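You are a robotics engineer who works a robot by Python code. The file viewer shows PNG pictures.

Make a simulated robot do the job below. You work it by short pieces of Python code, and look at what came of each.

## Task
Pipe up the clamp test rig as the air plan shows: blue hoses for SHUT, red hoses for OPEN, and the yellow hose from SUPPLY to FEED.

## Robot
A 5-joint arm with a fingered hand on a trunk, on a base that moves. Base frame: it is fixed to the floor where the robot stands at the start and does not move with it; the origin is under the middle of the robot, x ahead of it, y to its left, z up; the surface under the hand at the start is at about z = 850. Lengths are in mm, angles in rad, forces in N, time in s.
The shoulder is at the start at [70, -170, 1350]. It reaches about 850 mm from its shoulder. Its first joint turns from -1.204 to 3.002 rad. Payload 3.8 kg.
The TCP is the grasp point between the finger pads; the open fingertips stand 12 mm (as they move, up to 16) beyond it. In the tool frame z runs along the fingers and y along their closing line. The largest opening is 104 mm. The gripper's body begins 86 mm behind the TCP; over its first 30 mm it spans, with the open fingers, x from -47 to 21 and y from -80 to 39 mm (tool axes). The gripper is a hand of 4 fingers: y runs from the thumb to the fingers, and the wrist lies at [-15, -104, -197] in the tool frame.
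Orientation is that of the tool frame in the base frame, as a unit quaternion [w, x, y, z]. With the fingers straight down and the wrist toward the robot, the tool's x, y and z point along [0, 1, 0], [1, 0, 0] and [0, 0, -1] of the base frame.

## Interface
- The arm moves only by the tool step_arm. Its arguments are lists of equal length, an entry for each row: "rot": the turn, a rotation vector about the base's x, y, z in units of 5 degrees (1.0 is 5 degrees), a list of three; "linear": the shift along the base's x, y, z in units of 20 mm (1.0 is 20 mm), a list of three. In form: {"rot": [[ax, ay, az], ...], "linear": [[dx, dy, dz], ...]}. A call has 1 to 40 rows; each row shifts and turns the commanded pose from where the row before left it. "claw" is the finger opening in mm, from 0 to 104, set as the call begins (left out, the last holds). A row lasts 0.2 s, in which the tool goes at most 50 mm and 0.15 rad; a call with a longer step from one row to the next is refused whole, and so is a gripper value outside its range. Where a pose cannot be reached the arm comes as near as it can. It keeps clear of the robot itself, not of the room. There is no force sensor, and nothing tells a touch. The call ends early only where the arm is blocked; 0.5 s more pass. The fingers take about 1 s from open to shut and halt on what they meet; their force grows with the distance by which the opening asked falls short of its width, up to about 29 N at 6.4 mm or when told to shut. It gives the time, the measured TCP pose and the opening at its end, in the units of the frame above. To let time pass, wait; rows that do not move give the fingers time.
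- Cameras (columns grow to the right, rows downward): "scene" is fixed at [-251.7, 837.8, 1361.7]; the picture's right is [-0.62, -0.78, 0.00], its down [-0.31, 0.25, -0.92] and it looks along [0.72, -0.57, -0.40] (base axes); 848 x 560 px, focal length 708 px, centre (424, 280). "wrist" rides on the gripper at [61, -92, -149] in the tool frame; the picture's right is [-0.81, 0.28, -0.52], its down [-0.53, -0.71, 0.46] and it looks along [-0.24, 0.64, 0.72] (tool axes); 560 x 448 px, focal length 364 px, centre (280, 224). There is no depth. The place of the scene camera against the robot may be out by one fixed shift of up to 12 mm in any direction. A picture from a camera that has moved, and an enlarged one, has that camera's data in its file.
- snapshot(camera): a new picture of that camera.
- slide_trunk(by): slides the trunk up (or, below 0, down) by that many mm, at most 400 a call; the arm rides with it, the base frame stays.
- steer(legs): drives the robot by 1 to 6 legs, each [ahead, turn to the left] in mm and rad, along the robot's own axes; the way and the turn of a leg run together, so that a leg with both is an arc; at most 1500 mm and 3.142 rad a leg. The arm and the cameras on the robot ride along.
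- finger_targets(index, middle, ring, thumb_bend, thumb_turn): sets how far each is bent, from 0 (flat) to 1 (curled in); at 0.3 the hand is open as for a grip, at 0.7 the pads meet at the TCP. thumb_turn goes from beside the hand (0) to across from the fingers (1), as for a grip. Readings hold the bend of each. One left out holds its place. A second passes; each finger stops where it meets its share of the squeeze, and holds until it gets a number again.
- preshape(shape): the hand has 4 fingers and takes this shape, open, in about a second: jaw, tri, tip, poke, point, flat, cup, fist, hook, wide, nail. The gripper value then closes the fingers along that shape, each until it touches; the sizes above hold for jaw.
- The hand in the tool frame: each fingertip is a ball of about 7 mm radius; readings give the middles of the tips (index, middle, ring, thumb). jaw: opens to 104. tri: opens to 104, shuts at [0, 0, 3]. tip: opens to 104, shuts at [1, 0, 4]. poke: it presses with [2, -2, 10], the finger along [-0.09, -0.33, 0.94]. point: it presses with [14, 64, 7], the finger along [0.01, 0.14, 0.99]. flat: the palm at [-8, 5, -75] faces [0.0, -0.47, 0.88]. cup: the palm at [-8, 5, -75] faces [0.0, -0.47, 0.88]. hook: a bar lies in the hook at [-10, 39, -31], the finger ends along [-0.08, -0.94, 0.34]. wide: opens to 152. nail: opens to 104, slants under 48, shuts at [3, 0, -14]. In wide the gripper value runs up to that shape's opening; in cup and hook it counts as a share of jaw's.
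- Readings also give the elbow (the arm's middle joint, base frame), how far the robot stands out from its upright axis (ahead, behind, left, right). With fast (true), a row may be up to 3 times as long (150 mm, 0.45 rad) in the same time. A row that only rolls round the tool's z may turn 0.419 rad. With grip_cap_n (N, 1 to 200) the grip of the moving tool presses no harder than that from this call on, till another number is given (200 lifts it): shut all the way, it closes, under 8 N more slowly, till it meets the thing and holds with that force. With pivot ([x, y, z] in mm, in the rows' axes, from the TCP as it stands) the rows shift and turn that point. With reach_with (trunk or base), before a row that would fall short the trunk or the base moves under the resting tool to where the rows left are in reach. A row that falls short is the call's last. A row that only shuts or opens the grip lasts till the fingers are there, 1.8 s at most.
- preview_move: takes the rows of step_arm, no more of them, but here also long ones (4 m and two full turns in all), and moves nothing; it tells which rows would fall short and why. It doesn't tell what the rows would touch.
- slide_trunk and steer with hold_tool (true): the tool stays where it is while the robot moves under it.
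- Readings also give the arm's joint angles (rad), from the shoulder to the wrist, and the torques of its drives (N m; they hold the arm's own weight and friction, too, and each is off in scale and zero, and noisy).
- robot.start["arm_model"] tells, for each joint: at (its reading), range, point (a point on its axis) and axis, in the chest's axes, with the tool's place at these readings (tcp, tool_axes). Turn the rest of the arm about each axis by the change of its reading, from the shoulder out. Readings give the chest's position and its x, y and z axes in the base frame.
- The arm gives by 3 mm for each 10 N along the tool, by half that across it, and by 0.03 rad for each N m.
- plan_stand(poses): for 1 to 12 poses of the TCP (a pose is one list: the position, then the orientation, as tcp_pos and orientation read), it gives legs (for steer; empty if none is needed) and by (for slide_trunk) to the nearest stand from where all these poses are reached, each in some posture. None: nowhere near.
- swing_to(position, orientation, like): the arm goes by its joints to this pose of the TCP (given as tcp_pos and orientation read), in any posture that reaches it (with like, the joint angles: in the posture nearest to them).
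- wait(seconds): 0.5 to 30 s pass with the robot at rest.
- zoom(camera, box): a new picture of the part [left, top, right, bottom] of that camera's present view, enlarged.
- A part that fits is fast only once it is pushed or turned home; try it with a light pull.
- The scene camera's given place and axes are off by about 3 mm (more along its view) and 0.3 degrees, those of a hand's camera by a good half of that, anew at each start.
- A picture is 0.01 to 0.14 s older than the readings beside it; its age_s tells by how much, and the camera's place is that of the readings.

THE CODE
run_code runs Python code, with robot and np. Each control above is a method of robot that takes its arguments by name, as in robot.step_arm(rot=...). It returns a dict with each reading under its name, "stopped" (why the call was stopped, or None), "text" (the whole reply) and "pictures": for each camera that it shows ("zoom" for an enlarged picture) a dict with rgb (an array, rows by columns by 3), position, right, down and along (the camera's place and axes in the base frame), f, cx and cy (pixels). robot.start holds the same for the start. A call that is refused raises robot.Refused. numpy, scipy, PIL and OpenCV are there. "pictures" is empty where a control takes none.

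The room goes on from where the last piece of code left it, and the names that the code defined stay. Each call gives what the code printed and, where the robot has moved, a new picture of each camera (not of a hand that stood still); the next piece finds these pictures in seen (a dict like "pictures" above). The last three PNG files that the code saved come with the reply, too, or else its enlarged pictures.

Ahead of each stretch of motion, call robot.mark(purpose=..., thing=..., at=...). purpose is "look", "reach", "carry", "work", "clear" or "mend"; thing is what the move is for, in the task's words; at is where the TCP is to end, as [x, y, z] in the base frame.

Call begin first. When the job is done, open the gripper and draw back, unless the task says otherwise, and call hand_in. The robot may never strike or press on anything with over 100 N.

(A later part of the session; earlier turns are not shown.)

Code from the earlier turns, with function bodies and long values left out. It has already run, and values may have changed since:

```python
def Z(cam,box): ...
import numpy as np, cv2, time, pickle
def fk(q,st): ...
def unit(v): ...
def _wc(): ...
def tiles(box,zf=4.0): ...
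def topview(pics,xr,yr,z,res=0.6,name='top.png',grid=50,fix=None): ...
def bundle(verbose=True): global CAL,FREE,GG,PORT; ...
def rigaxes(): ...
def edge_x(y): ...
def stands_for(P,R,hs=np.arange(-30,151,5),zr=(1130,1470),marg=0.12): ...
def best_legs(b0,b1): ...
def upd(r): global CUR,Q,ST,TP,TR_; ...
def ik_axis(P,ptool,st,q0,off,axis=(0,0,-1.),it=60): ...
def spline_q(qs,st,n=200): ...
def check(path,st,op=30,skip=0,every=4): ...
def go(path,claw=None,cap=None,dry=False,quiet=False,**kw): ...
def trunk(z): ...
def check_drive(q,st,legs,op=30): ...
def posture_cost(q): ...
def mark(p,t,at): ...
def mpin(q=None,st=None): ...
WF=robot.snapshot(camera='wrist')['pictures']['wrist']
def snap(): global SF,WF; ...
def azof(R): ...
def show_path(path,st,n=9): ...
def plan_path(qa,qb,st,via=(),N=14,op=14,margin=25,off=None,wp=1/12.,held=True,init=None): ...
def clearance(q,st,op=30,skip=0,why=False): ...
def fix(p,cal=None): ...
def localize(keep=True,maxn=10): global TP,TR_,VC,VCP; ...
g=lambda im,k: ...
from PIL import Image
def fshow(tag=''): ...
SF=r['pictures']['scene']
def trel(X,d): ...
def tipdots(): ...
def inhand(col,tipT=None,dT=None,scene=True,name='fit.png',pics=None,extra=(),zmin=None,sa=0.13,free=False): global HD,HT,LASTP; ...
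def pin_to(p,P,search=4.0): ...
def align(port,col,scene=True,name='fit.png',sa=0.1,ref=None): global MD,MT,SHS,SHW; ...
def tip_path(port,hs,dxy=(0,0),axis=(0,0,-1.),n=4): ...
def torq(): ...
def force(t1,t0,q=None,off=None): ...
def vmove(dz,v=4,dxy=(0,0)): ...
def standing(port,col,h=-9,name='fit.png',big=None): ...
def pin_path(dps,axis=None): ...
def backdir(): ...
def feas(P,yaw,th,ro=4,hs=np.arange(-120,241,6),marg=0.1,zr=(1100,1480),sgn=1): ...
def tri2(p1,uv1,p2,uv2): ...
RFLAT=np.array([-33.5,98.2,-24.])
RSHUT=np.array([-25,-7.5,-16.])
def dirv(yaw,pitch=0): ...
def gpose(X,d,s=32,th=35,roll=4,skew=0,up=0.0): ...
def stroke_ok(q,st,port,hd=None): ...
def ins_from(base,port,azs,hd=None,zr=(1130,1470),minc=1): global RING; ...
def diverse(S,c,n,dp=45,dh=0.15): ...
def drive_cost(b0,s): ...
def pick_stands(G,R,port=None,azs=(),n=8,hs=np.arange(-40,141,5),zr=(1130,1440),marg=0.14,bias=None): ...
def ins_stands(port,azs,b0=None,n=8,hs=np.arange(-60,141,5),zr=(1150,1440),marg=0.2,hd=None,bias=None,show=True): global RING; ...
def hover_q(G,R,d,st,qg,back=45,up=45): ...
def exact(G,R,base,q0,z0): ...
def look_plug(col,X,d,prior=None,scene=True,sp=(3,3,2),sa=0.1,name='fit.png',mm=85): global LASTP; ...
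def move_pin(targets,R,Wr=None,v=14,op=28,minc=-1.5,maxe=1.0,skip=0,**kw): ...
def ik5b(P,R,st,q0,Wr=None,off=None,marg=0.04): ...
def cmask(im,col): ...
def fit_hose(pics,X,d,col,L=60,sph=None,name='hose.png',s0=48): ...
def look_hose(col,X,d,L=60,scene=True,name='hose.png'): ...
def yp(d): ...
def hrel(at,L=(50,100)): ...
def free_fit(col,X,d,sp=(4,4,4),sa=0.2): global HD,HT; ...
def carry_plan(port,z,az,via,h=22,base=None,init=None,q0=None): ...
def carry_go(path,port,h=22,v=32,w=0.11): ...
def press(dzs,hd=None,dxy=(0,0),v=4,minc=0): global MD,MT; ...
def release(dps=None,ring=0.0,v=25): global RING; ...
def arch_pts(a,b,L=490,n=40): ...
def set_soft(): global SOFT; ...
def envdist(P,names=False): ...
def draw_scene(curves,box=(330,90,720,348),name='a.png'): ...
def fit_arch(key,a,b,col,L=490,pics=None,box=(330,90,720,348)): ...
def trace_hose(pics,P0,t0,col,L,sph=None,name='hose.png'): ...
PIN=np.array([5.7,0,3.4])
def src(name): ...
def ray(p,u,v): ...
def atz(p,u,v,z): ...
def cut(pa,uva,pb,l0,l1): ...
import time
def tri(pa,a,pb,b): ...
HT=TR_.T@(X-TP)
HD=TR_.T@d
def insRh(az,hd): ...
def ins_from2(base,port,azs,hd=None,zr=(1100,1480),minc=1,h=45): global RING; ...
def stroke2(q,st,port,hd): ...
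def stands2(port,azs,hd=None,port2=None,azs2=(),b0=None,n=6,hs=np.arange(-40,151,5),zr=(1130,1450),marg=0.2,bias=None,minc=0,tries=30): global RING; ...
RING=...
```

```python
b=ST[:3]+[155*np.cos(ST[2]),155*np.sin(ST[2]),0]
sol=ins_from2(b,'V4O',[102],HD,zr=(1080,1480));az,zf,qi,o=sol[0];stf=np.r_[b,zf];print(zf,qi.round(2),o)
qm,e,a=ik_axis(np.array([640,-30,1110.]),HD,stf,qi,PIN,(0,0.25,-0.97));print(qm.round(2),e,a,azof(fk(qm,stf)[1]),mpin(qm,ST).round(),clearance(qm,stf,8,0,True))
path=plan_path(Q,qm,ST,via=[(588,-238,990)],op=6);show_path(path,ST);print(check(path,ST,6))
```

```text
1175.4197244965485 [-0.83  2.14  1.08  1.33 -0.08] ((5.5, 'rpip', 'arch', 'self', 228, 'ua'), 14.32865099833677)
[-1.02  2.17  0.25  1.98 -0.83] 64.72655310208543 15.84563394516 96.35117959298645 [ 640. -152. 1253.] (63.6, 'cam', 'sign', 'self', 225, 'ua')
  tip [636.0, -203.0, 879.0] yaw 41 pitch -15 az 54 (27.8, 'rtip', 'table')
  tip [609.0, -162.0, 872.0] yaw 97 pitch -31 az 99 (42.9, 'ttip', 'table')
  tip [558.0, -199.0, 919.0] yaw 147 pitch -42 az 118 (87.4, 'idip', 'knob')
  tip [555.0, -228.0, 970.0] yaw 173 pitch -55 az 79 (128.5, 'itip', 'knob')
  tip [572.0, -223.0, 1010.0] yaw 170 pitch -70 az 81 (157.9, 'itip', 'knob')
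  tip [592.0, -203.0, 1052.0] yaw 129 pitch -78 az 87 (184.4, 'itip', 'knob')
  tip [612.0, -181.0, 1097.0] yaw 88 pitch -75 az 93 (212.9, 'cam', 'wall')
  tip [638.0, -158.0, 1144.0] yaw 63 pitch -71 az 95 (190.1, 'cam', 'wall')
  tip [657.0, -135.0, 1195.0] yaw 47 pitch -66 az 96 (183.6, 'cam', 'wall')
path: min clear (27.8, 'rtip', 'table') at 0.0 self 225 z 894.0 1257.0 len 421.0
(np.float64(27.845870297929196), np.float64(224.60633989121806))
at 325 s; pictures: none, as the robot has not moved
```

```python
qm,e,a=ik_axis(PORT['V4O']+[8,-10,25],HD,stf,qi,HT);print(qm.round(2),e,a,azof(fk(qm,stf)[1]),mpin(qm,ST).round(),clearance(qm,stf,8,0,True))
path=plan_path(Q,qm,ST,via=[(585,-235,985)],op=6);show_path(path,ST);print(check(path,ST,6))
for q in path[::25]: print(q.round(2),mpin(q,ST).round())
check_drive(qm,ST,[[155,0]],6)
```

```text
[-0.84  2.18  0.92  1.55 -0.15] 8.692624019153483e-13 1.2074182697257333e-06 90.99996160910563 [ 562.  -91. 1162.] (35.5, 'rpip', 'arch', 'self', 220, 'ua')
  tip [636.0, -203.0, 879.0] yaw 41 pitch -15 az 54 (27.8, 'rtip', 'table')
  tip [613.0, -163.0, 871.0] yaw 91 pitch -29 az 98 (40.7, 'ttip', 'table')
  tip [559.0, -191.0, 909.0] yaw 140 pitch -39 az 142 (79.3, 'idip', 'SUPb')
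  tip [544.0, -222.0, 954.0] yaw 172 pitch -47 az 106 (111.1, 'rdip', 'knob')
  tip [549.0, -222.0, 984.0] yaw -172 pitch -58 az 80 (131.2, 'itip', 'knob')
  tip [555.0, -201.0, 1011.0] yaw -167 pitch -69 az 83 (141.0, 'ttip', 'knob')
  tip [558.0, -170.0, 1040.0] yaw -169 pitch -77 az 88 (155.4, 'ttip', 'knob')
  tip [560.0, -133.0, 1070.0] yaw -170 pitch -83 az 90 (162.5, 'rdip', 'arch')
  tip [561.0, -92.0, 1100.0] yaw -177 pitch -90 az 91 (138.5, 'rtip', 'arch')
path: min clear (27.8, 'rtip', 'table') at 0.0 self 220 z 894.0 1168.0 len 369.0
(np.float64(27.845870297929196), np.float64(219.9945909926737))
[-0.59  1.12  1.79 -1.1   2.69] [ 590. -241.  895.]
[-0.77  1.44  1.45 -0.15  2.19] [ 613. -218.  901.]
[-0.85  1.63  1.17  0.61  1.65] [ 595. -224.  949.]
[-0.87  1.74  1.02  1.08  1.11] [ 586. -229. 1001.]
[-0.87  1.81  0.96  1.32  0.64] [ 582. -218. 1038.]
[-0.86  1.88  0.94  1.46  0.29] [ 578. -195. 1070.]
[-0.85  1.96  0.93  1.53  0.07] [ 573. -165. 1102.]
[-0.84  2.07  0.92  1.55 -0.06] [ 568. -129. 1133.]
drive: arm clear 104 base clear 88.0 end [ -25.33 -214.06    1.17] tcp [ 560.  -89. 1168.] [ 590.  -18. 1168.] [ 620.   54. 1168.]
at 325 s; pictures: none, as the robot has not moved
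```

```python
path=plan_path(Q,qm,ST,via=[(580,-245,975),(565,-200,1090)],op=6,init=[np.array([-0.7,1.3,1.7,-1.1,1.9]),np.array([-0.85,1.6,1.4,-0.3,1.1]),np.array([-0.85,1.9,1.1,0.7,0.4])],wa=7);show_path(path,ST);print(check(path,ST,6))
for q in path[::25]: print(q.round(2),mpin(q,ST).round())
```

```text
tip [636.0, -203.0, 879.0] yaw 41 pitch -15 az 54 (27.8, 'rtip', 'table')
  tip [623.0, -192.0, 879.0] yaw 64 pitch -45 az 0 (58.6, 'ttip', 'table')
  tip [630.0, -180.0, 878.0] yaw 77 pitch -76 az -9 (42.3, 'ipip', 'knob')
  tip [616.0, -172.0, 892.0] yaw 62 pitch -82 az 40 (49.2, 'itip', 'SUPb')
  tip [583.0, -183.0, 973.0] yaw 91 pitch -74 az 82 (115.8, 'ttip', 'knob')
  tip [565.0, -185.0, 1031.0] yaw 107 pitch -75 az 101 (162.0, 'ttip', 'knob')
  tip [559.0, -164.0, 1058.0] yaw 121 pitch -81 az 107 (176.5, 'ttip', 'knob')
  tip [560.0, -131.0, 1079.0] yaw 133 pitch -86 az 102 (167.1, 'rtip', 'arch')
  tip [561.0, -92.0, 1100.0] yaw -177 pitch -90 az 91 (138.5, 'rtip', 'arch')
path: min clear (27.8, 'rtip', 'table') at 0.0 self 220 z 894.0 1168.0 len 411.0
(np.float64(27.845870297929196), np.float64(219.99459099267364))
[-0.59  1.12  1.79 -1.1   2.69] [ 590. -241.  895.]
[-0.65  1.34  1.8  -0.99  1.76] [ 603. -231.  923.]
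[-0.71  1.52  1.65 -0.4   0.82] [ 627. -195.  938.]
[-0.78  1.61  1.31  0.59  0.03] [ 613. -181.  956.]
[-0.86  1.74  0.99  1.37 -0.47] [ 583. -200. 1036.]
[-0.95  1.9   0.82  1.69 -0.64] [ 571. -198. 1093.]
[-0.99  2.04  0.78  1.77 -0.57] [ 566. -170. 1120.]
[-0.93  2.12  0.82  1.7  -0.38] [ 564. -131. 1142.]
at 325 s; pictures: none, as the robot has not moved
```

```python
mark('carry','red hose',PORT['V4O']+[0,0,85])
trunk(1436)
path=plan_path(Q,qm,ST,via=[(600,-225,1060),(580,-190,1170)],op=6,init=list(path[[50,100,150]]),wa=4);show_path(path,ST);c=check(path,ST,6)
if c[0]>20 and c[1]>20:
    go(path,v=32,w=0.11);fshow();X,d=inhand('red')
```

```text
t 327.1 stopped None tcp [586.2, -248.1, 1003.8] op 3.6 st [-86.0, -358.7, 1.172, 1431.7] q [-0.6, 1.14, 1.8, -1.1, 2.71] model-meas [0.1, -1.0, -0.2] 0.17
  tip [637.0, -206.0, 989.0] yaw 41 pitch -15 az 54 (130.4, 'ttip', 'SUPb')
  tip [616.0, -165.0, 970.0] yaw 91 pitch -39 az 60 (105.1, 'itip', 'knob')
  tip [591.0, -182.0, 993.0] yaw 139 pitch -59 az 29 (117.9, 'itip', 'knob')
  tip [584.0, -195.0, 1039.0] yaw 157 pitch -73 az 57 (164.2, 'itip', 'knob')
  tip [579.0, -189.0, 1085.0] yaw 131 pitch -79 az 77 (207.6, 'itip', 'knob')
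  tip [573.0, -173.0, 1121.0] yaw 114 pitch -79 az 89 (231.4, 'itip', 'arch')
  tip [567.0, -151.0, 1151.0] yaw 115 pitch -81 az 95 (219.2, 'itip', 'arch')
  tip [563.0, -124.0, 1179.0] yaw 120 pitch -85 az 95 (204.6, 'itip', 'arch')
  tip [560.0, -94.0, 1206.0] yaw -177 pitch -90 az 91 (192.8, 'itip', 'arch')
path: min clear (105.0, 'itip', 'knob') at 0.14 self 220 z 1002.0 1274.0 len 364.0
t 337.4 stopped None tcp [558.5, -89.7, 1272.4] op 0.1 st [-87.1, -357.8, 1.172, 1435.4] q [-0.83, 2.17, 0.94, 1.53, -0.15] model-meas [-1.1, -0.9, 1.1] 0.16
   joints allow a turn about the tool's z of : [0.0, 0.0]
   rows 45 end err [-1.1, 0.4, -1.6] [0.21, 0.16, -0.25]
 t 337.4 fingers op 0.1 bend [0.65, 0.86, 0.78, 0.7, 1.0] [[5.4, 10.3, 4.9], [-8.8, -14.2, -29.8], [-25.6, -8.2, -14.5], [4.9, -3.3, 2.4]] 
t 337.4 n [16, 2] tip [603.4, -137.3, 1251.2] yaw/pitch -42 -16.8 | theta -12.8 side -22.3 op 0.1 s/y/deep {'i': [68.7, 7.2, 5.4], 'm': [65.0, -24.7, -25.9], 'r': [85.6, -24.4, -14.6], 't': [63.4, -5.6, 5.4]}
at 339 s; pictures: scene, wrist, fit.png
```

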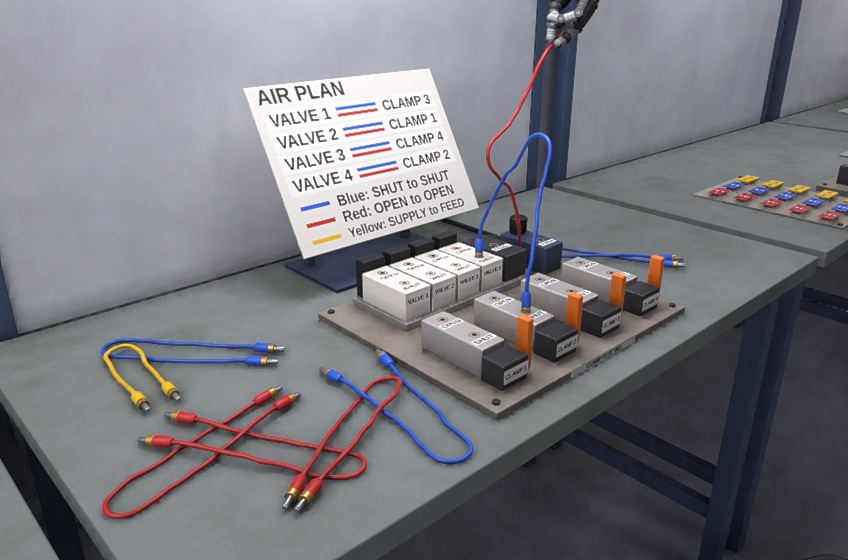

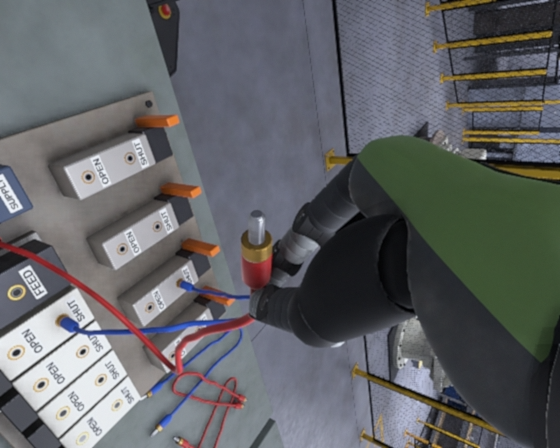

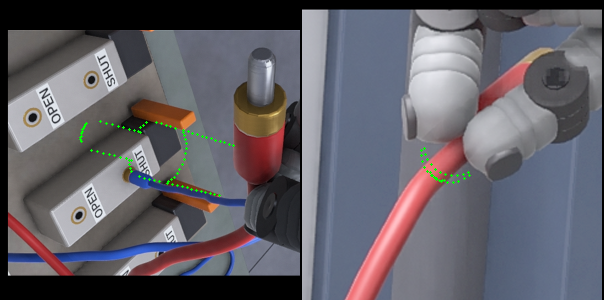

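```python
snap()
pw=Z('wrist',[190,190,360,326]);Image.fromarray(g(pw['rgb'],0.7)).resize((1120,896),Image.LANCZOS).save('w.png')
ps=Z('scene',[505,0,626,80]);Image.fromarray(g(ps['rgb'],0.8)).resize((1272,840),Image.LANCZOS).save('s.png')
ps2=Z('scene',[470,170,700,322]);Image.fromarray(ps2['rgb']).resize((1272,840),Image.LANCZOS).save('s2.png')
```

```text
at 339 s; pictures: w.png, s.png, s2.png
```

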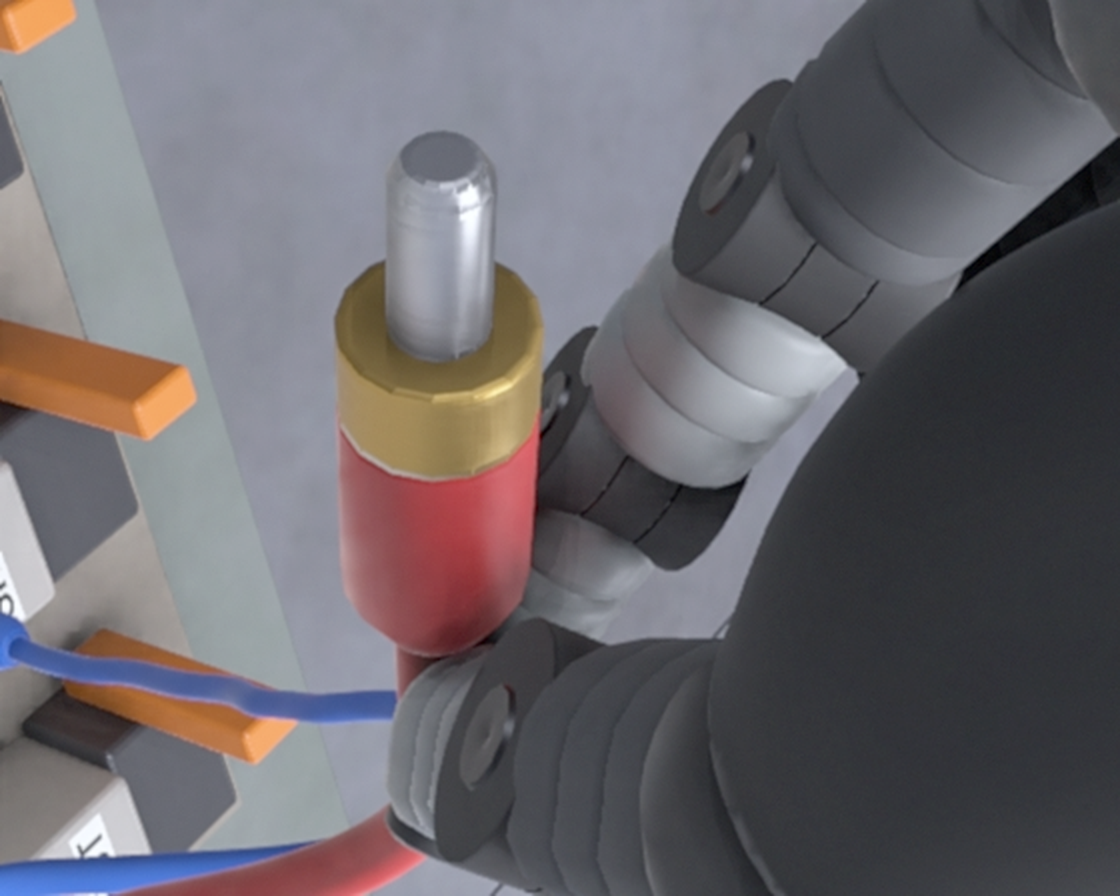

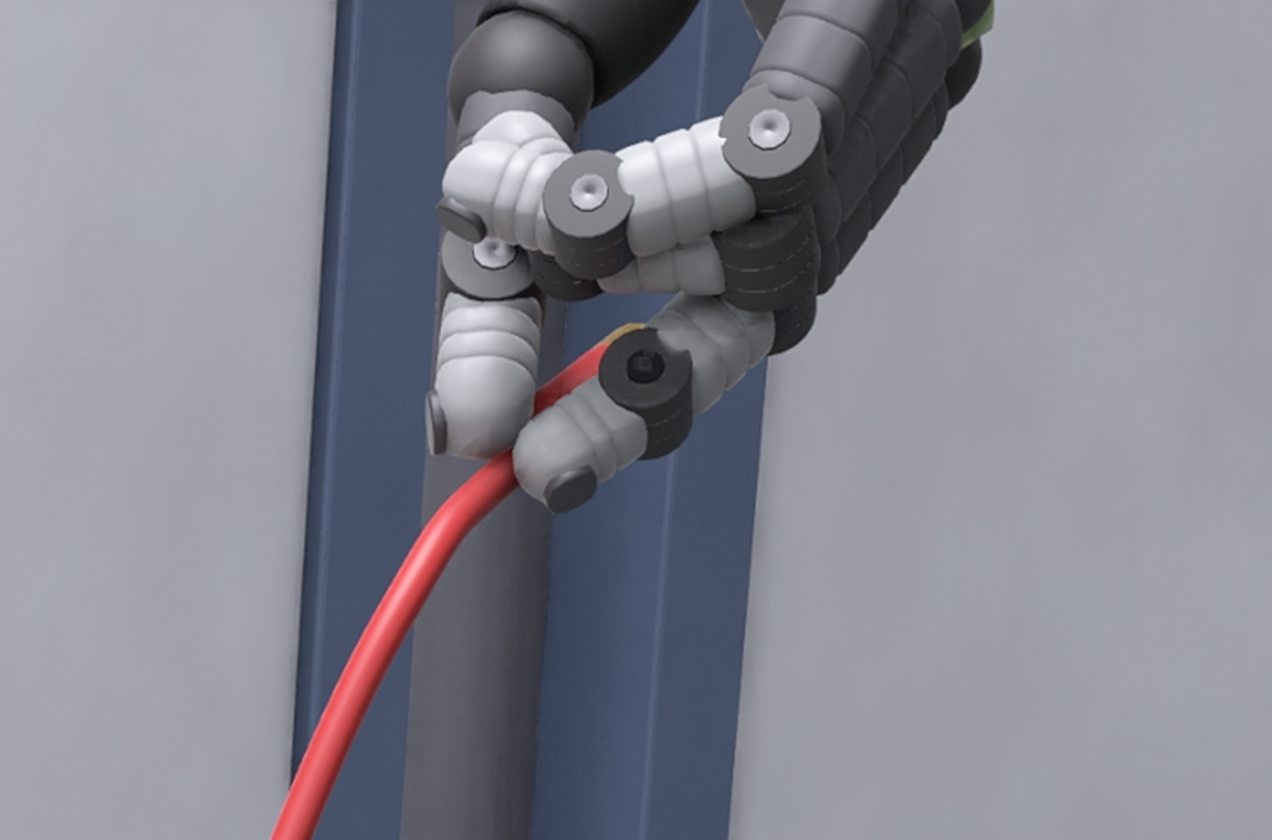

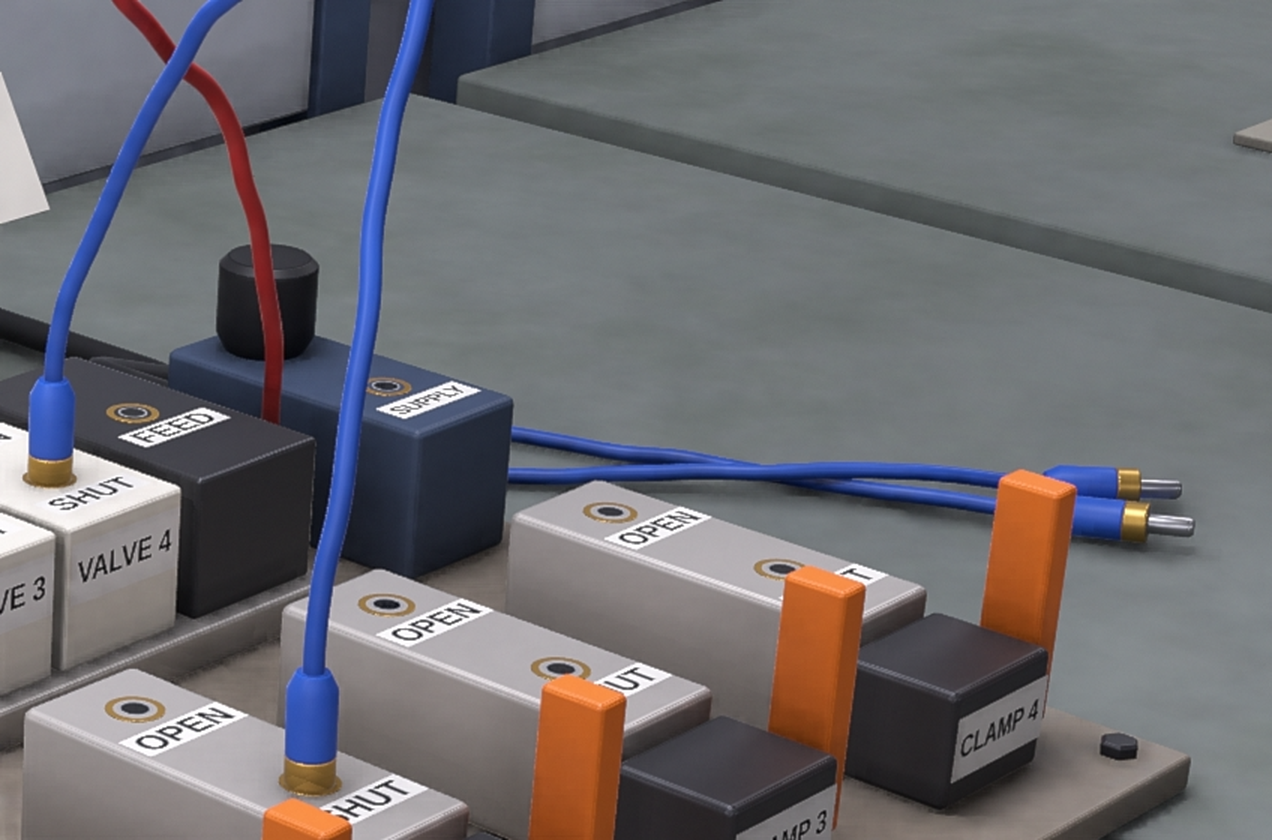

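```python
VD=TR_.T@np.array([0,0,-1.]);print(VD.round(2))
st=np.r_[ST[:3],1485]
for P in ([560,-90,1340],[555,-95,1380],[550,-110,1420],[560,-200,1420],[600,-300,1400],[620,-380,1300],[620,-380,1150],[620,-380,1000],[640,-340,900]):
    q=Q.copy() if P[2]==1340 else q
    q,e,a=ik_axis(np.array(P,float),VD,st,q,PIN);print(P,q.round(2),round(e,1),round(a,1),round(azof(fk(q,st)[1])),clearance(q,st,8,0,True))
for y in (-400,-300,0,300,600): print(y,edge_x(y))
```

```text
[0.6  0.25 0.76]
[560, -90, 1340] [-0.82  2.19  0.9   1.6  -0.14] 0.0 0.0 92 (243.3, 'itip', 'arch', 'self', 218, 'ua')
[555, -95, 1380] [-0.83  2.25  0.76  1.8  -0.23] 0.0 0.0 100 (251.7, 'cam', 'wall', 'self', 213, 'ua')
[550, -110, 1420] [-0.95  2.31  0.48  1.98 -0.44] 30.6 7.0 102 (229.4, 'cam', 'wall', 'self', 209, 'ua')
[560, -200, 1420] [-1.12  2.25  0.06  1.98 -0.81] 118.4 28.3 88 (189.2, 'cam', 'wall', 'self', 220, 'ua')
[600, -300, 1400] [-1.12  2.01  0.06  1.98 -0.64] 98.6 20.3 74 (183.2, 'cam', 'wall', 'self', 238, 'ua')
[620, -380, 1300] [-1.12  1.8   0.08  1.98 -0.71] 70.8 17.2 72 (199.9, 'cam', 'wall', 'self', 251, 'ua')
[620, -380, 1150] [-1.12  1.63  0.64  1.55 -0.47] 7.5 1.1 70 (253.2, 'wrist', 'wall', 'self', 257, 'ua')
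[620, -380, 1000] [-0.88  1.29  1.09  0.56  0.04] 0.0 0.0 15 (138.8, 'itip', 'table', 'self', 247, 'ua')
[640, -340, 900] [-0.54  0.97  1.3  -0.34  0.3 ] 46.3 5.3 -29 (76.1, 'itip', 'table', 'self', 210, 'ua')
-400 254.0
-300 248.5
0 232.0
300 215.5
600 199.0
at 339 s; pictures: none, as the robot has not moved
```

```python
keep=RING;RING=RFLAT
for yw in range(-180,180,15):
    d_=dirv(yw,0);G_,R_=gpose(np.array([620,-380,858.])+d_*32,d_,32,35,1.5,0)
    S=stands_for(G_-R_@PIN,R_,np.arange(-20,141,5),(1100,1470),0.14)
    if not len(S): print(yw,'none');continue
    c=np.array([np.hypot(*(s[:2]-ST[:2]))/350+abs(s[2]-ST[2])/0.9+posture_cost(s[4:]) for s in S]);s=S[c.argmin()]
    print(yw,len(S),round(c.min(),2),s[:4].round(2).tolist(),s[4:].round(2).tolist(),clearance(s[4:],s[:4],28,2,True)[:3])
RING=keep
print('kink',[a.round() for a in tri(WF,(180,372),SF,(489,152))])
```

```text
-180 51 1.03 [-2.54, -323.78, 0.96, 1105.68] [-0.95, 1.8, 0.8, 1.62, 1.67] (1.2, 'rtip', 'table')
-165 none
-150 none
-135 none
-120 none
-105 none
-90 3 3.78 [125.12, -114.46, 0.52, 1422.53] [0.5, 0.42, 0.5, -1.86, -2.79] (1.1, 'rtip', 'table')
-75 69 2.84 [111.92, -172.25, 0.7, 1456.33] [0.35, 0.42, 0.6, -1.79, -2.83] (1.1, 'rtip', 'table')
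-60 407 2.55 [-8.76, 149.8, 0.52, 1203.37] [0.45, 0.98, 0.75, -1.74, 2.64] (1.1, 'rtip', 'table')
-45 1239 1.73 [-124.46, -30.98, 0.79, 1203.37] [0.45, 0.98, 0.75, -1.74, 2.64] (1.1, 'rtip', 'table')
-30 2772 0.95 [-189.43, -235.56, 1.05, 1203.37] [0.45, 0.98, 0.75, -1.74, 2.64] (1.1, 'rtip', 'table')
-15 5351 0.4 [-197.07, -339.31, 1.13, 1239.88] [0.35, 0.93, 0.85, -1.65, 2.63] (1.1, 'rtip', 'table')
0 9939 0.29 [-152.25, -388.82, 1.13, 1297.9] [0.1, 0.85, 1.15, -1.59, 2.66] (1.1, 'rtip', 'table')
15 13325 0.21 [-93.53, -365.98, 1.05, 1307.86] [-0.2, 0.87, 1.55, -1.53, 2.66] (1.1, 'rtip', 'table')
30 15231 0.18 [-99.03, -365.36, 1.05, 1325.12] [-0.35, 0.93, 1.55, -1.24, 2.62] (1.1, 'rtip', 'table')
45 15336 0.19 [-102.25, -369.43, 1.05, 1325.25] [-0.5, 1.04, 1.55, -0.96, 2.61] (1.1, 'rtip', 'table')
60 12328 0.24 [-143.33, -397.35, 1.13, 1333.26] [-0.55, 1.1, 1.3, -0.56, 2.57] (1.2, 'rtip', 'table')
75 8950 0.19 [-105.45, -355.98, 1.05, 1421.13] [-0.3, 0.84, 0.9, -0.03, 2.01] (1.1, 'rtip', 'table')
90 5451 0.09 [-90.5, -370.35, 1.13, 1404.53] [-0.45, 0.92, 0.85, 0.24, 2.03] (1.1, 'rtip', 'table')
105 3824 0.09 [-73.14, -366.72, 1.13, 1362.27] [-0.6, 1.05, 0.9, 0.46, 2.03] (1.2, 'rtip', 'table')
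120 1633 0.1 [-75.29, -364.72, 1.13, 1299.96] [-0.7, 1.21, 0.85, 0.74, 2.03] (1.2, 'rtip', 'table')
135 1091 0.19 [-86.41, -369.37, 1.05, 1189.87] [-0.75, 1.5, 0.85, 1.01, 2.09] (1.2, 'rtip', 'table')
150 713 0.28 [-54.08, -418.0, 1.13, 1192.52] [-0.8, 1.51, 0.85, 1.14, 1.97] (1.2, 'rtip', 'table')
165 311 0.47 [-34.35, -375.25, 1.05, 1129.96] [-0.85, 1.67, 0.8, 1.42, 1.86] (1.2, 'rtip', 'table')
kink [array([ 539.,   67., 1110.]), array([ 536.,   65., 1109.])]
at 339 s; pictures: none, as the robot has not moved
```

```python
k3=ps2['rgb'].shape[1]/1272
for uv in ((408,92),(800,190),(1272,308)): print('edge',atz(ps2,uv[0]*k3,uv[1]*k3,851).round())
for nm,uv,z in (('Bi tip',(1180,489),858),('Bi rear',(1045,480),858),('Bo tip',(1192,526),858),('Bo collar',(1135,522),858),('Bfar',(520,437),854),('Bnear',(520,476),854),('cross',(770,470),857),('Bi leg',(920,470),855)): print(nm,atz(ps2,uv[0]*k3,uv[1]*k3,z).round())
topview(tiles([520,150,800,310],3),(230,900),(-680,-60),853,res=0.7,fix=fix);
```

```text
edge [ 969. -555.  851.]
edge [ 752. -573.  851.]
edge [ 532. -591.  851.]
Bi tip [ 430. -367.  858.]
Bi rear [ 465. -337.  858.]
Bo tip [ 408. -340.  858.]
Bo collar [ 422. -327.  858.]
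Bfar [ 616. -232.  854.]
Bnear [ 589. -202.  854.]
cross [ 533. -271.  857.]
Bi leg [ 503. -317.  855.]
at 339 s; pictures: top.png
```

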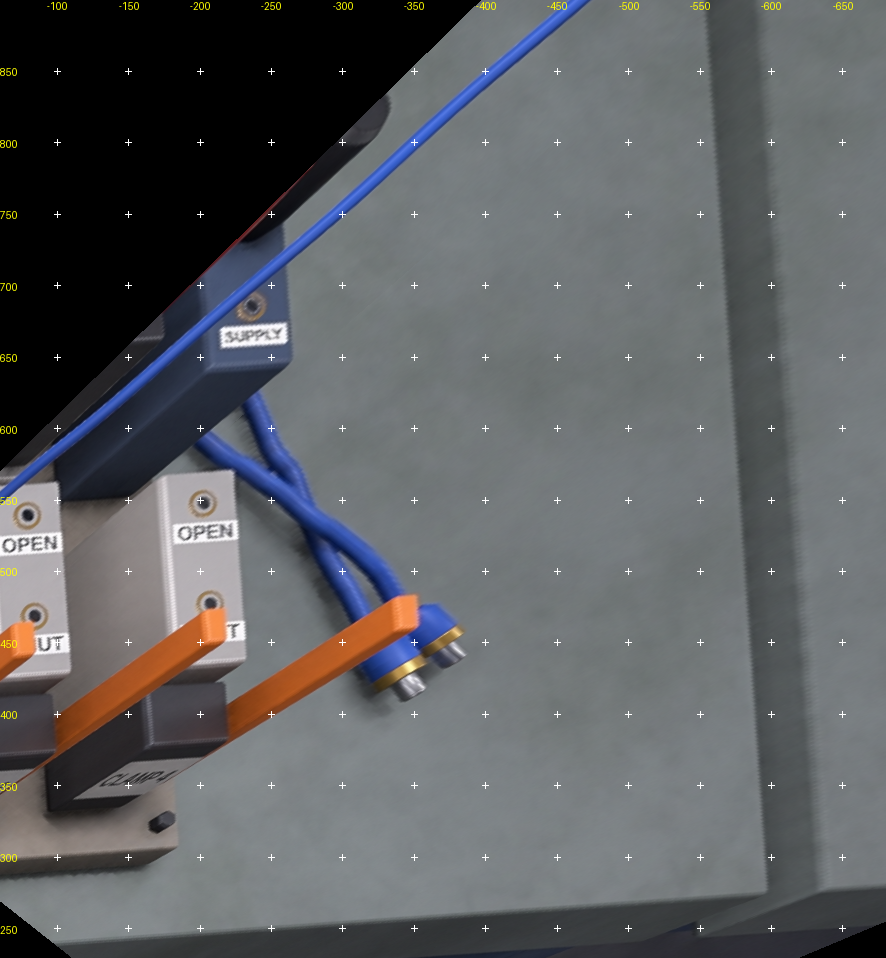

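```python
mark('mend','red hose',[690,-350,885])
trunk(1484)
qs=[Q]
for P in ([550,-92,1350],[522,-100,1368]):
    q,e,a=ik_axis(np.array(P,float),VD,ST,qs[-1],PIN);qs.append(q);print(q.round(2),round(e,1),round(a,1))
go(spline_q(qs,ST),v=12,w=0.05,acc=4);fshow()
ps2=Z('scene',[400,20,790,278]);Image.fromarray(ps2['rgb']).resize((1272,840),Image.LANCZOS).save('s2.png')
```

```text
t 339.8 stopped None tcp [559.0, -89.6, 1321.5] op 0.2 st [-85.3, -357.3, 1.172, 1480.9] q [-0.83, 2.17, 0.94, 1.54, -0.15] model-meas [0.1, 0.1, -0.3] 0.14
[-0.88  2.25  0.79  1.77 -0.3 ] 0.0 0.0
[-1.12  2.47  0.06  1.98 -1.11] 147.2 36.6
t 346.2 stopped None tcp [589.3, -20.9, 1471.1] op 0.2 st [-85.0, -358.3, 1.172, 1483.9] q [-1.13, 2.48, 0.06, 1.98, -1.11] model-meas [0.2, 0.0, 0.8] 0.05
   joints allow a turn about the tool's z of : [0.0, 0.0]
   rows 27 end err [0.8, -0.6, 1.0] [-0.12, -0.1, -0.25]
 t 346.2 fingers op 0.2 bend [0.66, 0.86, 0.78, 0.7, 1.0] [[6.0, 10.0, 5.0], [-8.8, -14.2, -29.8], [-25.6, -8.2, -14.5], [6.7, -2.4, 1.5]]
at 346 s; pictures: scene, wrist, s2.png
```

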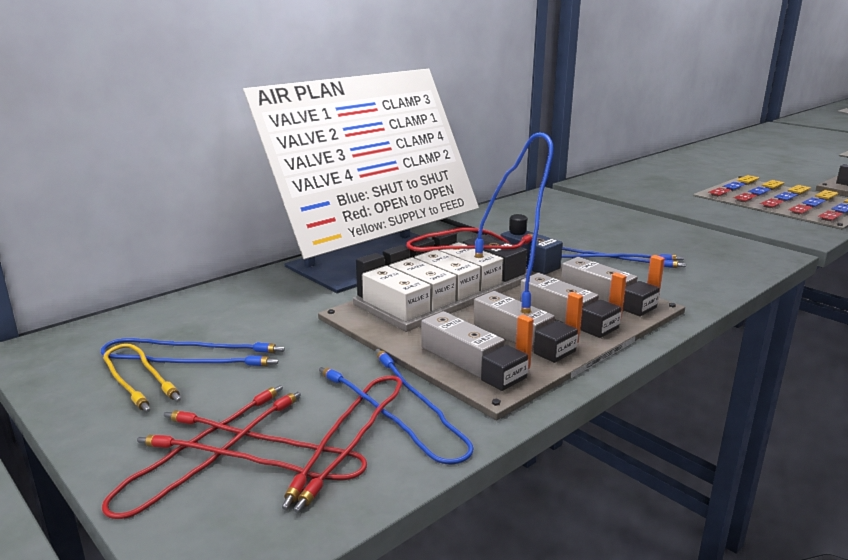

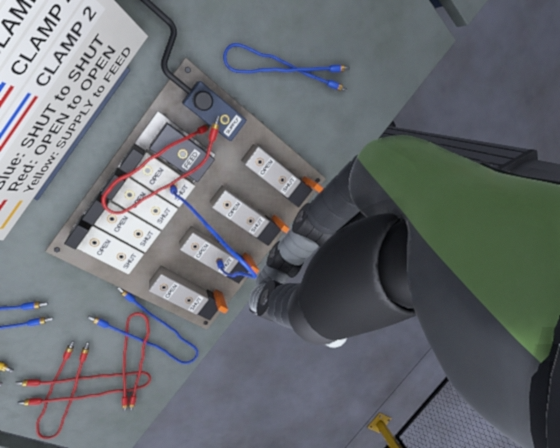

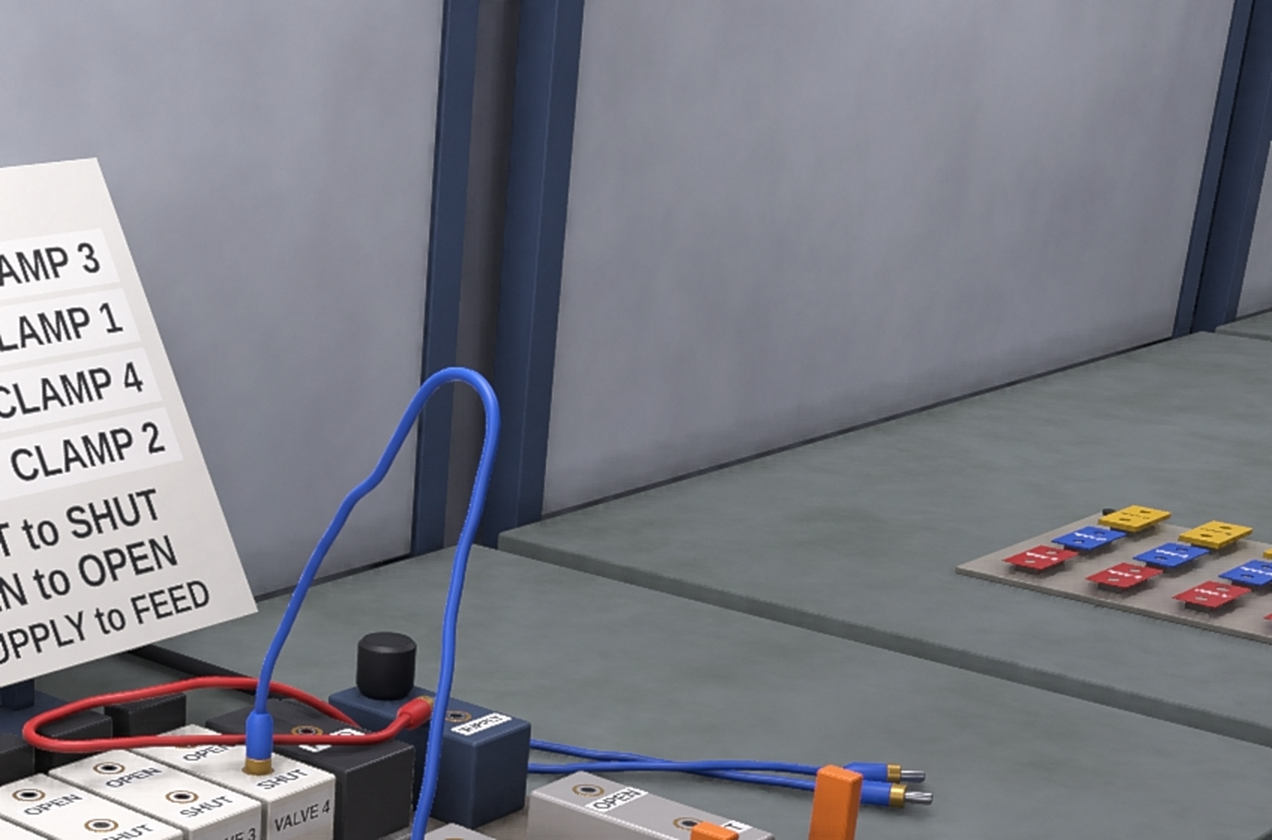

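```python
snap();TOPW=WF
pw=Z('wrist',[90,75,265,215]);Image.fromarray(pw['rgb']).resize((1120,896),Image.LANCZOS).save('w.png')
ps=Z('scene',[395,195,565,307]);Image.fromarray(ps['rgb']).resize((1272,840),Image.LANCZOS).save('s.png')
PL_=Z('wrist',[0,275,216,448]);PB_=Z('wrist',[210,10,360,130])
Image.fromarray(PL_['rgb']).resize((1120,896),Image.LANCZOS).save('l.png')
```

```text
at 346 s; pictures: w.png, s.png, l.png
```

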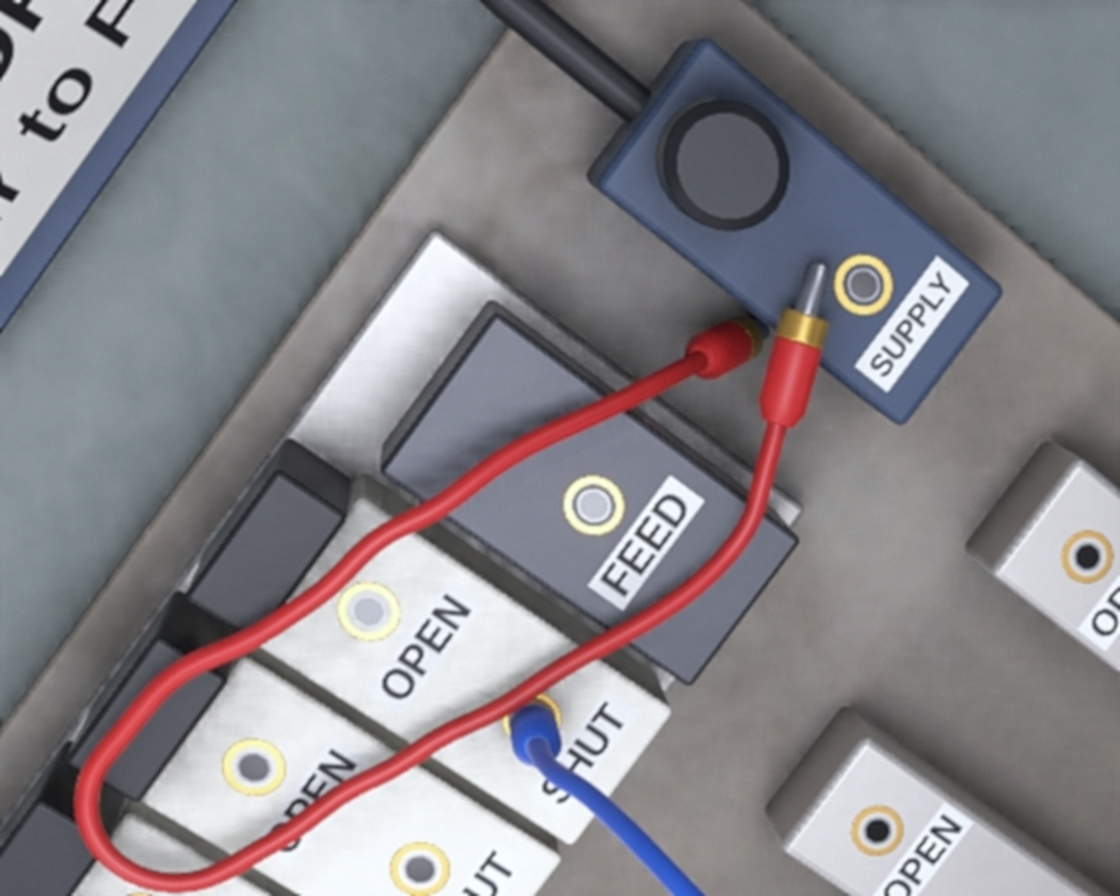

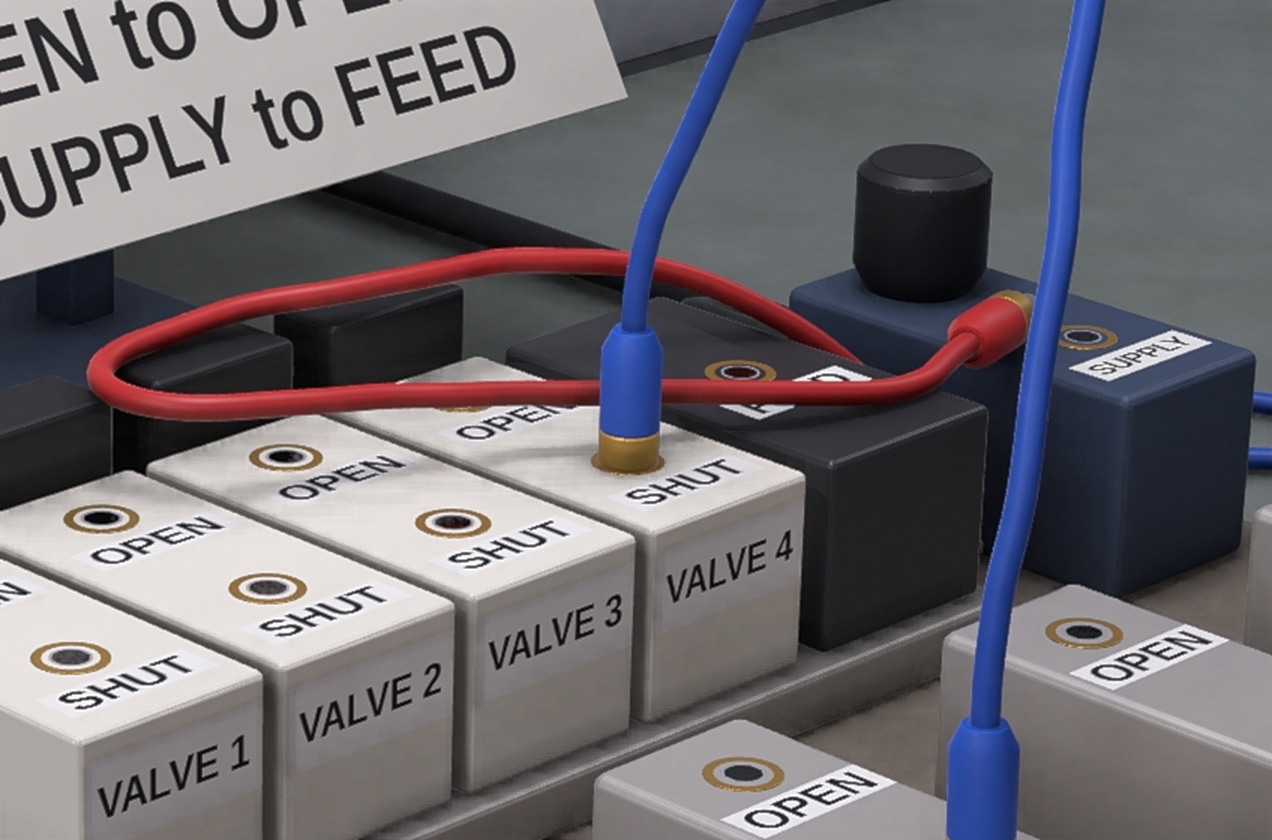

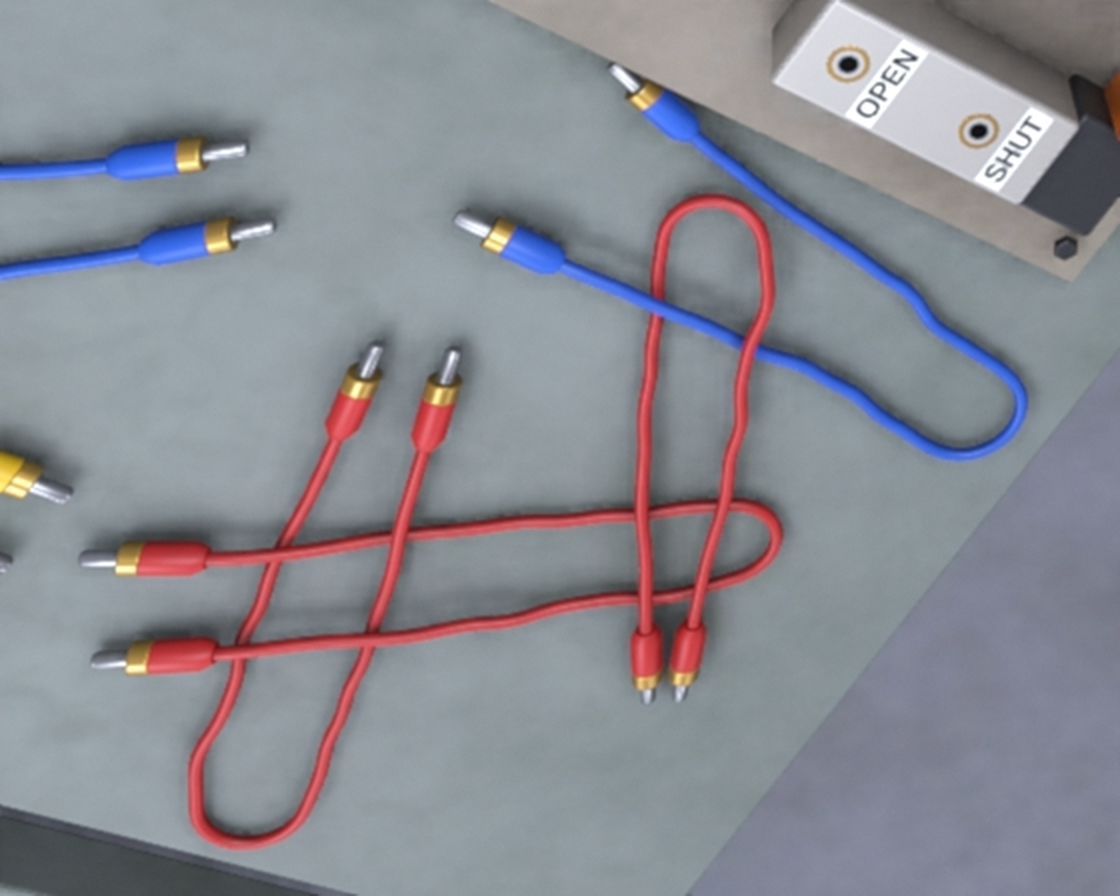

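```python
kw=pw['rgb'].shape[1]/1120;ks=ps['rgb'].shape[1]/1272
A,B=tri(pw,(781*kw,420*kw),ps,(968*ks,345*ks));print('rear',A.round(1),B.round(1))
tp=atz(pw,819*kw,265*kw,921);print('tip',tp.round(1))
dR1=unit(tp-B);XR1,dR1=look_plug('red',B+dR1*48,dR1,None,sp=(2,2,2),sa=0.1,mm=120)
print(rigaxes())
for uvw,l0,l1 in (((757,505),(880,392),(930,378)),((700,580),(780,393),(860,392)),((600,645),(680,390),(760,392)),((450,735),(450,395),(590,391)),((170,882),(110,395),(170,408)),((620,402),(740,298),(830,348)),((520,450),(620,262),(700,280)),((400,527),(450,263),(560,258))):
    print(cut(pw,(uvw[0]*kw,uvw[1]*kw),ps,(l0[0]*ks,l0[1]*ks),(l1[0]*ks,l1[1]*ks)).round())
```

```text
rear [563.8 -56.3 925.8] [563.2 -57.  926. ]
tip [583.2 -96.9 921. ]
fit n [50, 31] err 0.15 tip [582.7, -97.5, 921.7] yaw -66.3 pitch -3.6
  theta -68.1 side 39.7 {'i': [97.3, -495.7, 198.6], 'm': [92.1, -531.4, 225.3], 'r': [104.0, -513.8, 235.1], 't': [102.5, -507.5, 199.2]} op 0.2
(array([1.  , 0.07, 0.  ]), array([-0.07,  1.  ,  0.  ]))
[553. -33. 926.]
[552.  -6. 929.]
[563.  27. 934.]
[579.  73. 939.]
[611. 153. 945.]
[601. -30. 928.]
[615.  -3. 942.]
[626.  34. 950.]
at 346 s; pictures: fit.png
```

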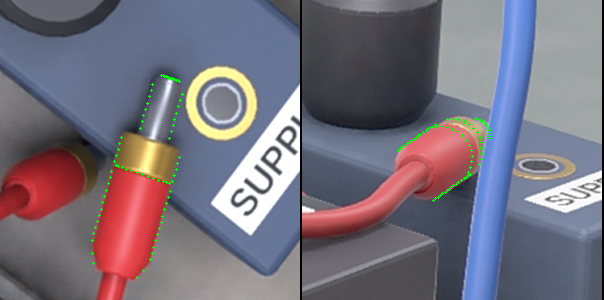

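```python
code='''
def ringtip(v):
    T={0:(-32,98.4,-24.3),0.2:(-34,78,-3),0.37:(-33.2,47.7,4.3),0.5:(-31,27,3),0.76:(-24.9,-5,-10)};k=sorted(T)
    return np.array([np.interp(v,k,[T[a][i] for a in k]) for i in range(3)])
def pick_search(X,d,s=31,ths=(35,),rolls=(1.5,),skews=(0,),ring=0,b0=None,hs=np.arange(-20,141,5),zr=(1100,1470),marg=0.14,n=8,minc=0,tries=12,port=None,azs=(),bias=None,op=26,hd=None):
    global RING
    b0=ST if b0 is None else b0;keep=RING;RING=RFLAT if ring==0 else ringtip(ring);res=[]
    for th in ths:
      for ro in rolls:
        for sk in skews:
            G,R=gpose(X,d,s,th,ro,sk);S=stands_for(G-R@PIN,R,hs,zr,marg)
            if not len(S): continue
            pre=np.hypot(S[:,0]-b0[0],S[:,1]-b0[1])/350+np.abs(S[:,2]-b0[2])/0.9+np.array([posture_cost(a[4:9]) for a in S])+(np.array([bias(a) for a in S]) if bias else 0)
            for i in diverse(S,pre,tries):
                a=S[i];cl=clearance(a[4:],a[:4],op,2,True)
                if cl[0]<minc or cl[4]<15: continue
                res.append((pre[i]+abs(sk)/40+abs(th-36)/40+abs(ro)/90+max(0,6-cl[0])/15,th,ro,sk,a,cl))
    res.sort(key=lambda r:r[0]);out=[]
    for r in res:
        a=r[4]
        if any(np.hypot(*(a[:2]-o[4][:2]))<40 and abs(a[2]-o[4][2])<0.12 for o in out): continue
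        L=best_legs(ST,a)
        if L is None: continue
        io=ins_from2(a[:3],port,azs,hd) if port else [];RING=RFLAT if ring==0 else ringtip(ring);out.append(r)
        print(len(out)-1,round(r[0],2),'th/roll/skew',r[1:4],a[:4].round(2).tolist(),a[4:].round(2).tolist(),np.round(L,2).tolist(),r[5][:3],[(z_,round(z),round(o[0][0])) for z_,z,q,o in io])
        if len(out)>=n:break
    RING=keep;return out
'''
open('lib52.py','w').write(code);exec(code)
t0=time.time()
res=pick_search(XR1,dR1,31,ths=(35,45),rolls=(-30,-15,0,15,30),skews=(0,),minc=-25,b0=np.array([-120,200,0.8,1300]),n=10);print(time.time()-t0)
for ro in (-30,-15,0,15,30):
  for rg in (0,0.45):
    G,R=gpose(XR1,dR1,31,36,ro,0);S=stands_for(G-R@PIN,R,np.arange(-20,141,5),(1100,1470),0.14);keep=RING;RING=ringtip(rg)
    if len(S):
        c=[(clearance(a[4:],a[:4],26,2,True),a) for a in S[::max(1,len(S)//30)]];b=max(c,key=lambda c:c[0][0]);print(ro,rg,len(S),b[0][:3],b[1][:4].round(2))
    RING=keep
```

```text
0 2.88 th/roll/skew (35, 15, 0) [11.04, 395.65, 0.61, 1367.18] [0.3, 0.85, 0.65, -1.85, 2.78] [[0.0, 0.27], [760.04, 0.0], [0.0, -0.83]] (0.9, 'tip_', 'FEEDb') []
1 3.16 th/roll/skew (35, 0, 0) [-119.83, 393.33, 0.79, 1164.15] [0.7, 1.22, 0.45, -1.84, 2.56] [[0.0, 0.44], [752.44, 0.0], [0.0, -0.83]] (-4.6, 'fa', 'arch') []
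2 3.21 th/roll/skew (35, 15, 0) [-57.47, 358.65, 0.79, 1304.46] [0.45, 0.99, 0.4, -1.82, 2.7] [[0.0, 0.36], [717.48, 0.0], [0.0, -0.75]] (0.9, 'tip_', 'FEEDb') []
3 3.24 th/roll/skew (35, 15, 0) [-11.06, 339.04, 0.7, 1380.89] [0.35, 0.82, 0.55, -1.85, 2.84] [[0.0, 0.29], [701.25, 0.0], [0.0, -0.77]] (0.9, 'tip_', 'FEEDb') []
4 3.39 th/roll/skew (35, -15, 0) [-55.84, -53.92, 0.87, 1466.32] [0.55, 0.42, 0.65, -1.76, -2.74] [[310.51, 0.61], [0.0, -0.91]] (-16.2, 'fa', 'arch') []
5 3.63 th/roll/skew (35, 0, 0) [-33.99, 383.82, 0.52, 1360.29] [0.45, 0.81, 0.7, -1.77, 2.84] [[0.0, 0.33], [743.87, 0.0], [0.0, -0.98]] (-16.2, 'fa', 'arch') []
6 3.73 th/roll/skew (35, 15, 0) [-85.56, 321.15, 0.87, 1272.55] [0.5, 1.05, 0.35, -1.86, 2.68] [[697.87, 0.8], [0.0, -1.1]] (0.9, 'tip_', 'FEEDb') []
7 3.87 th/roll/skew (35, -15, 0) [-65.43, 26.42, 0.79, 1466.4] [0.5, 0.46, 0.7, -1.73, -2.84] [[0.0, 0.35], [385.22, 0.0], [0.0, -0.73]] (-24.5, 'fa', 'arch') []
8 4.29 th/roll/skew (35, 30, 0) [54.04, 356.81, 0.79, 1406.82] [0.2, 0.8, 0.4, -1.83, 2.8] [[733.71, 0.41], [0.0, -0.8]] (-4.3, 'tip_', 'FEEDb') []
9 4.4 th/roll/skew (35, 0, 0) [-125.34, 298.89, 0.79, 1274.31] [0.65, 0.99, 0.45, -1.82, 2.8] [[0.0, 0.46], [658.43, 0.0], [0.0, -0.85]] (-22.2, 'fa', 'arch') []
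1.067549228668213
-30 0 739 (-28.6, 'wr1', 'arch') [ -98.44  469.67    0.26 1291.19]
-30 0.45 739 (-28.6, 'wr1', 'arch') [ -98.44  469.67    0.26 1291.19]
-15 0 216 (-12.3, 'flange', 'arch') [ -21.   -191.19    1.05 1468.25]
-15 0.45 216 (-12.3, 'flange', 'arch') [ -21.   -191.19    1.05 1468.25]
0 0 72 (3.0, 'flange', 'arch') [  -6.88  442.7     0.52 1394.81]
0 0.45 72 (1.5, 'rdip', 'FEEDb') [  -6.88  442.7     0.52 1394.81]
15 0 20 (0.6, 'tip_', 'FEEDb') [  10.93  422.16    0.61 1357.91]
15 0.45 20 (0.6, 'tip_', 'FEEDb') [  10.93  422.16    0.61 1357.91]
30 0 3 (-4.6, 'tip_', 'FEEDb') [  39.05  401.52    0.79 1370.01]
30 0.45 3 (-4.6, 'tip_', 'FEEDb') [  39.05  401.52    0.79 1370.01]
at 346 s; pictures: none, as the robot has not moved
```

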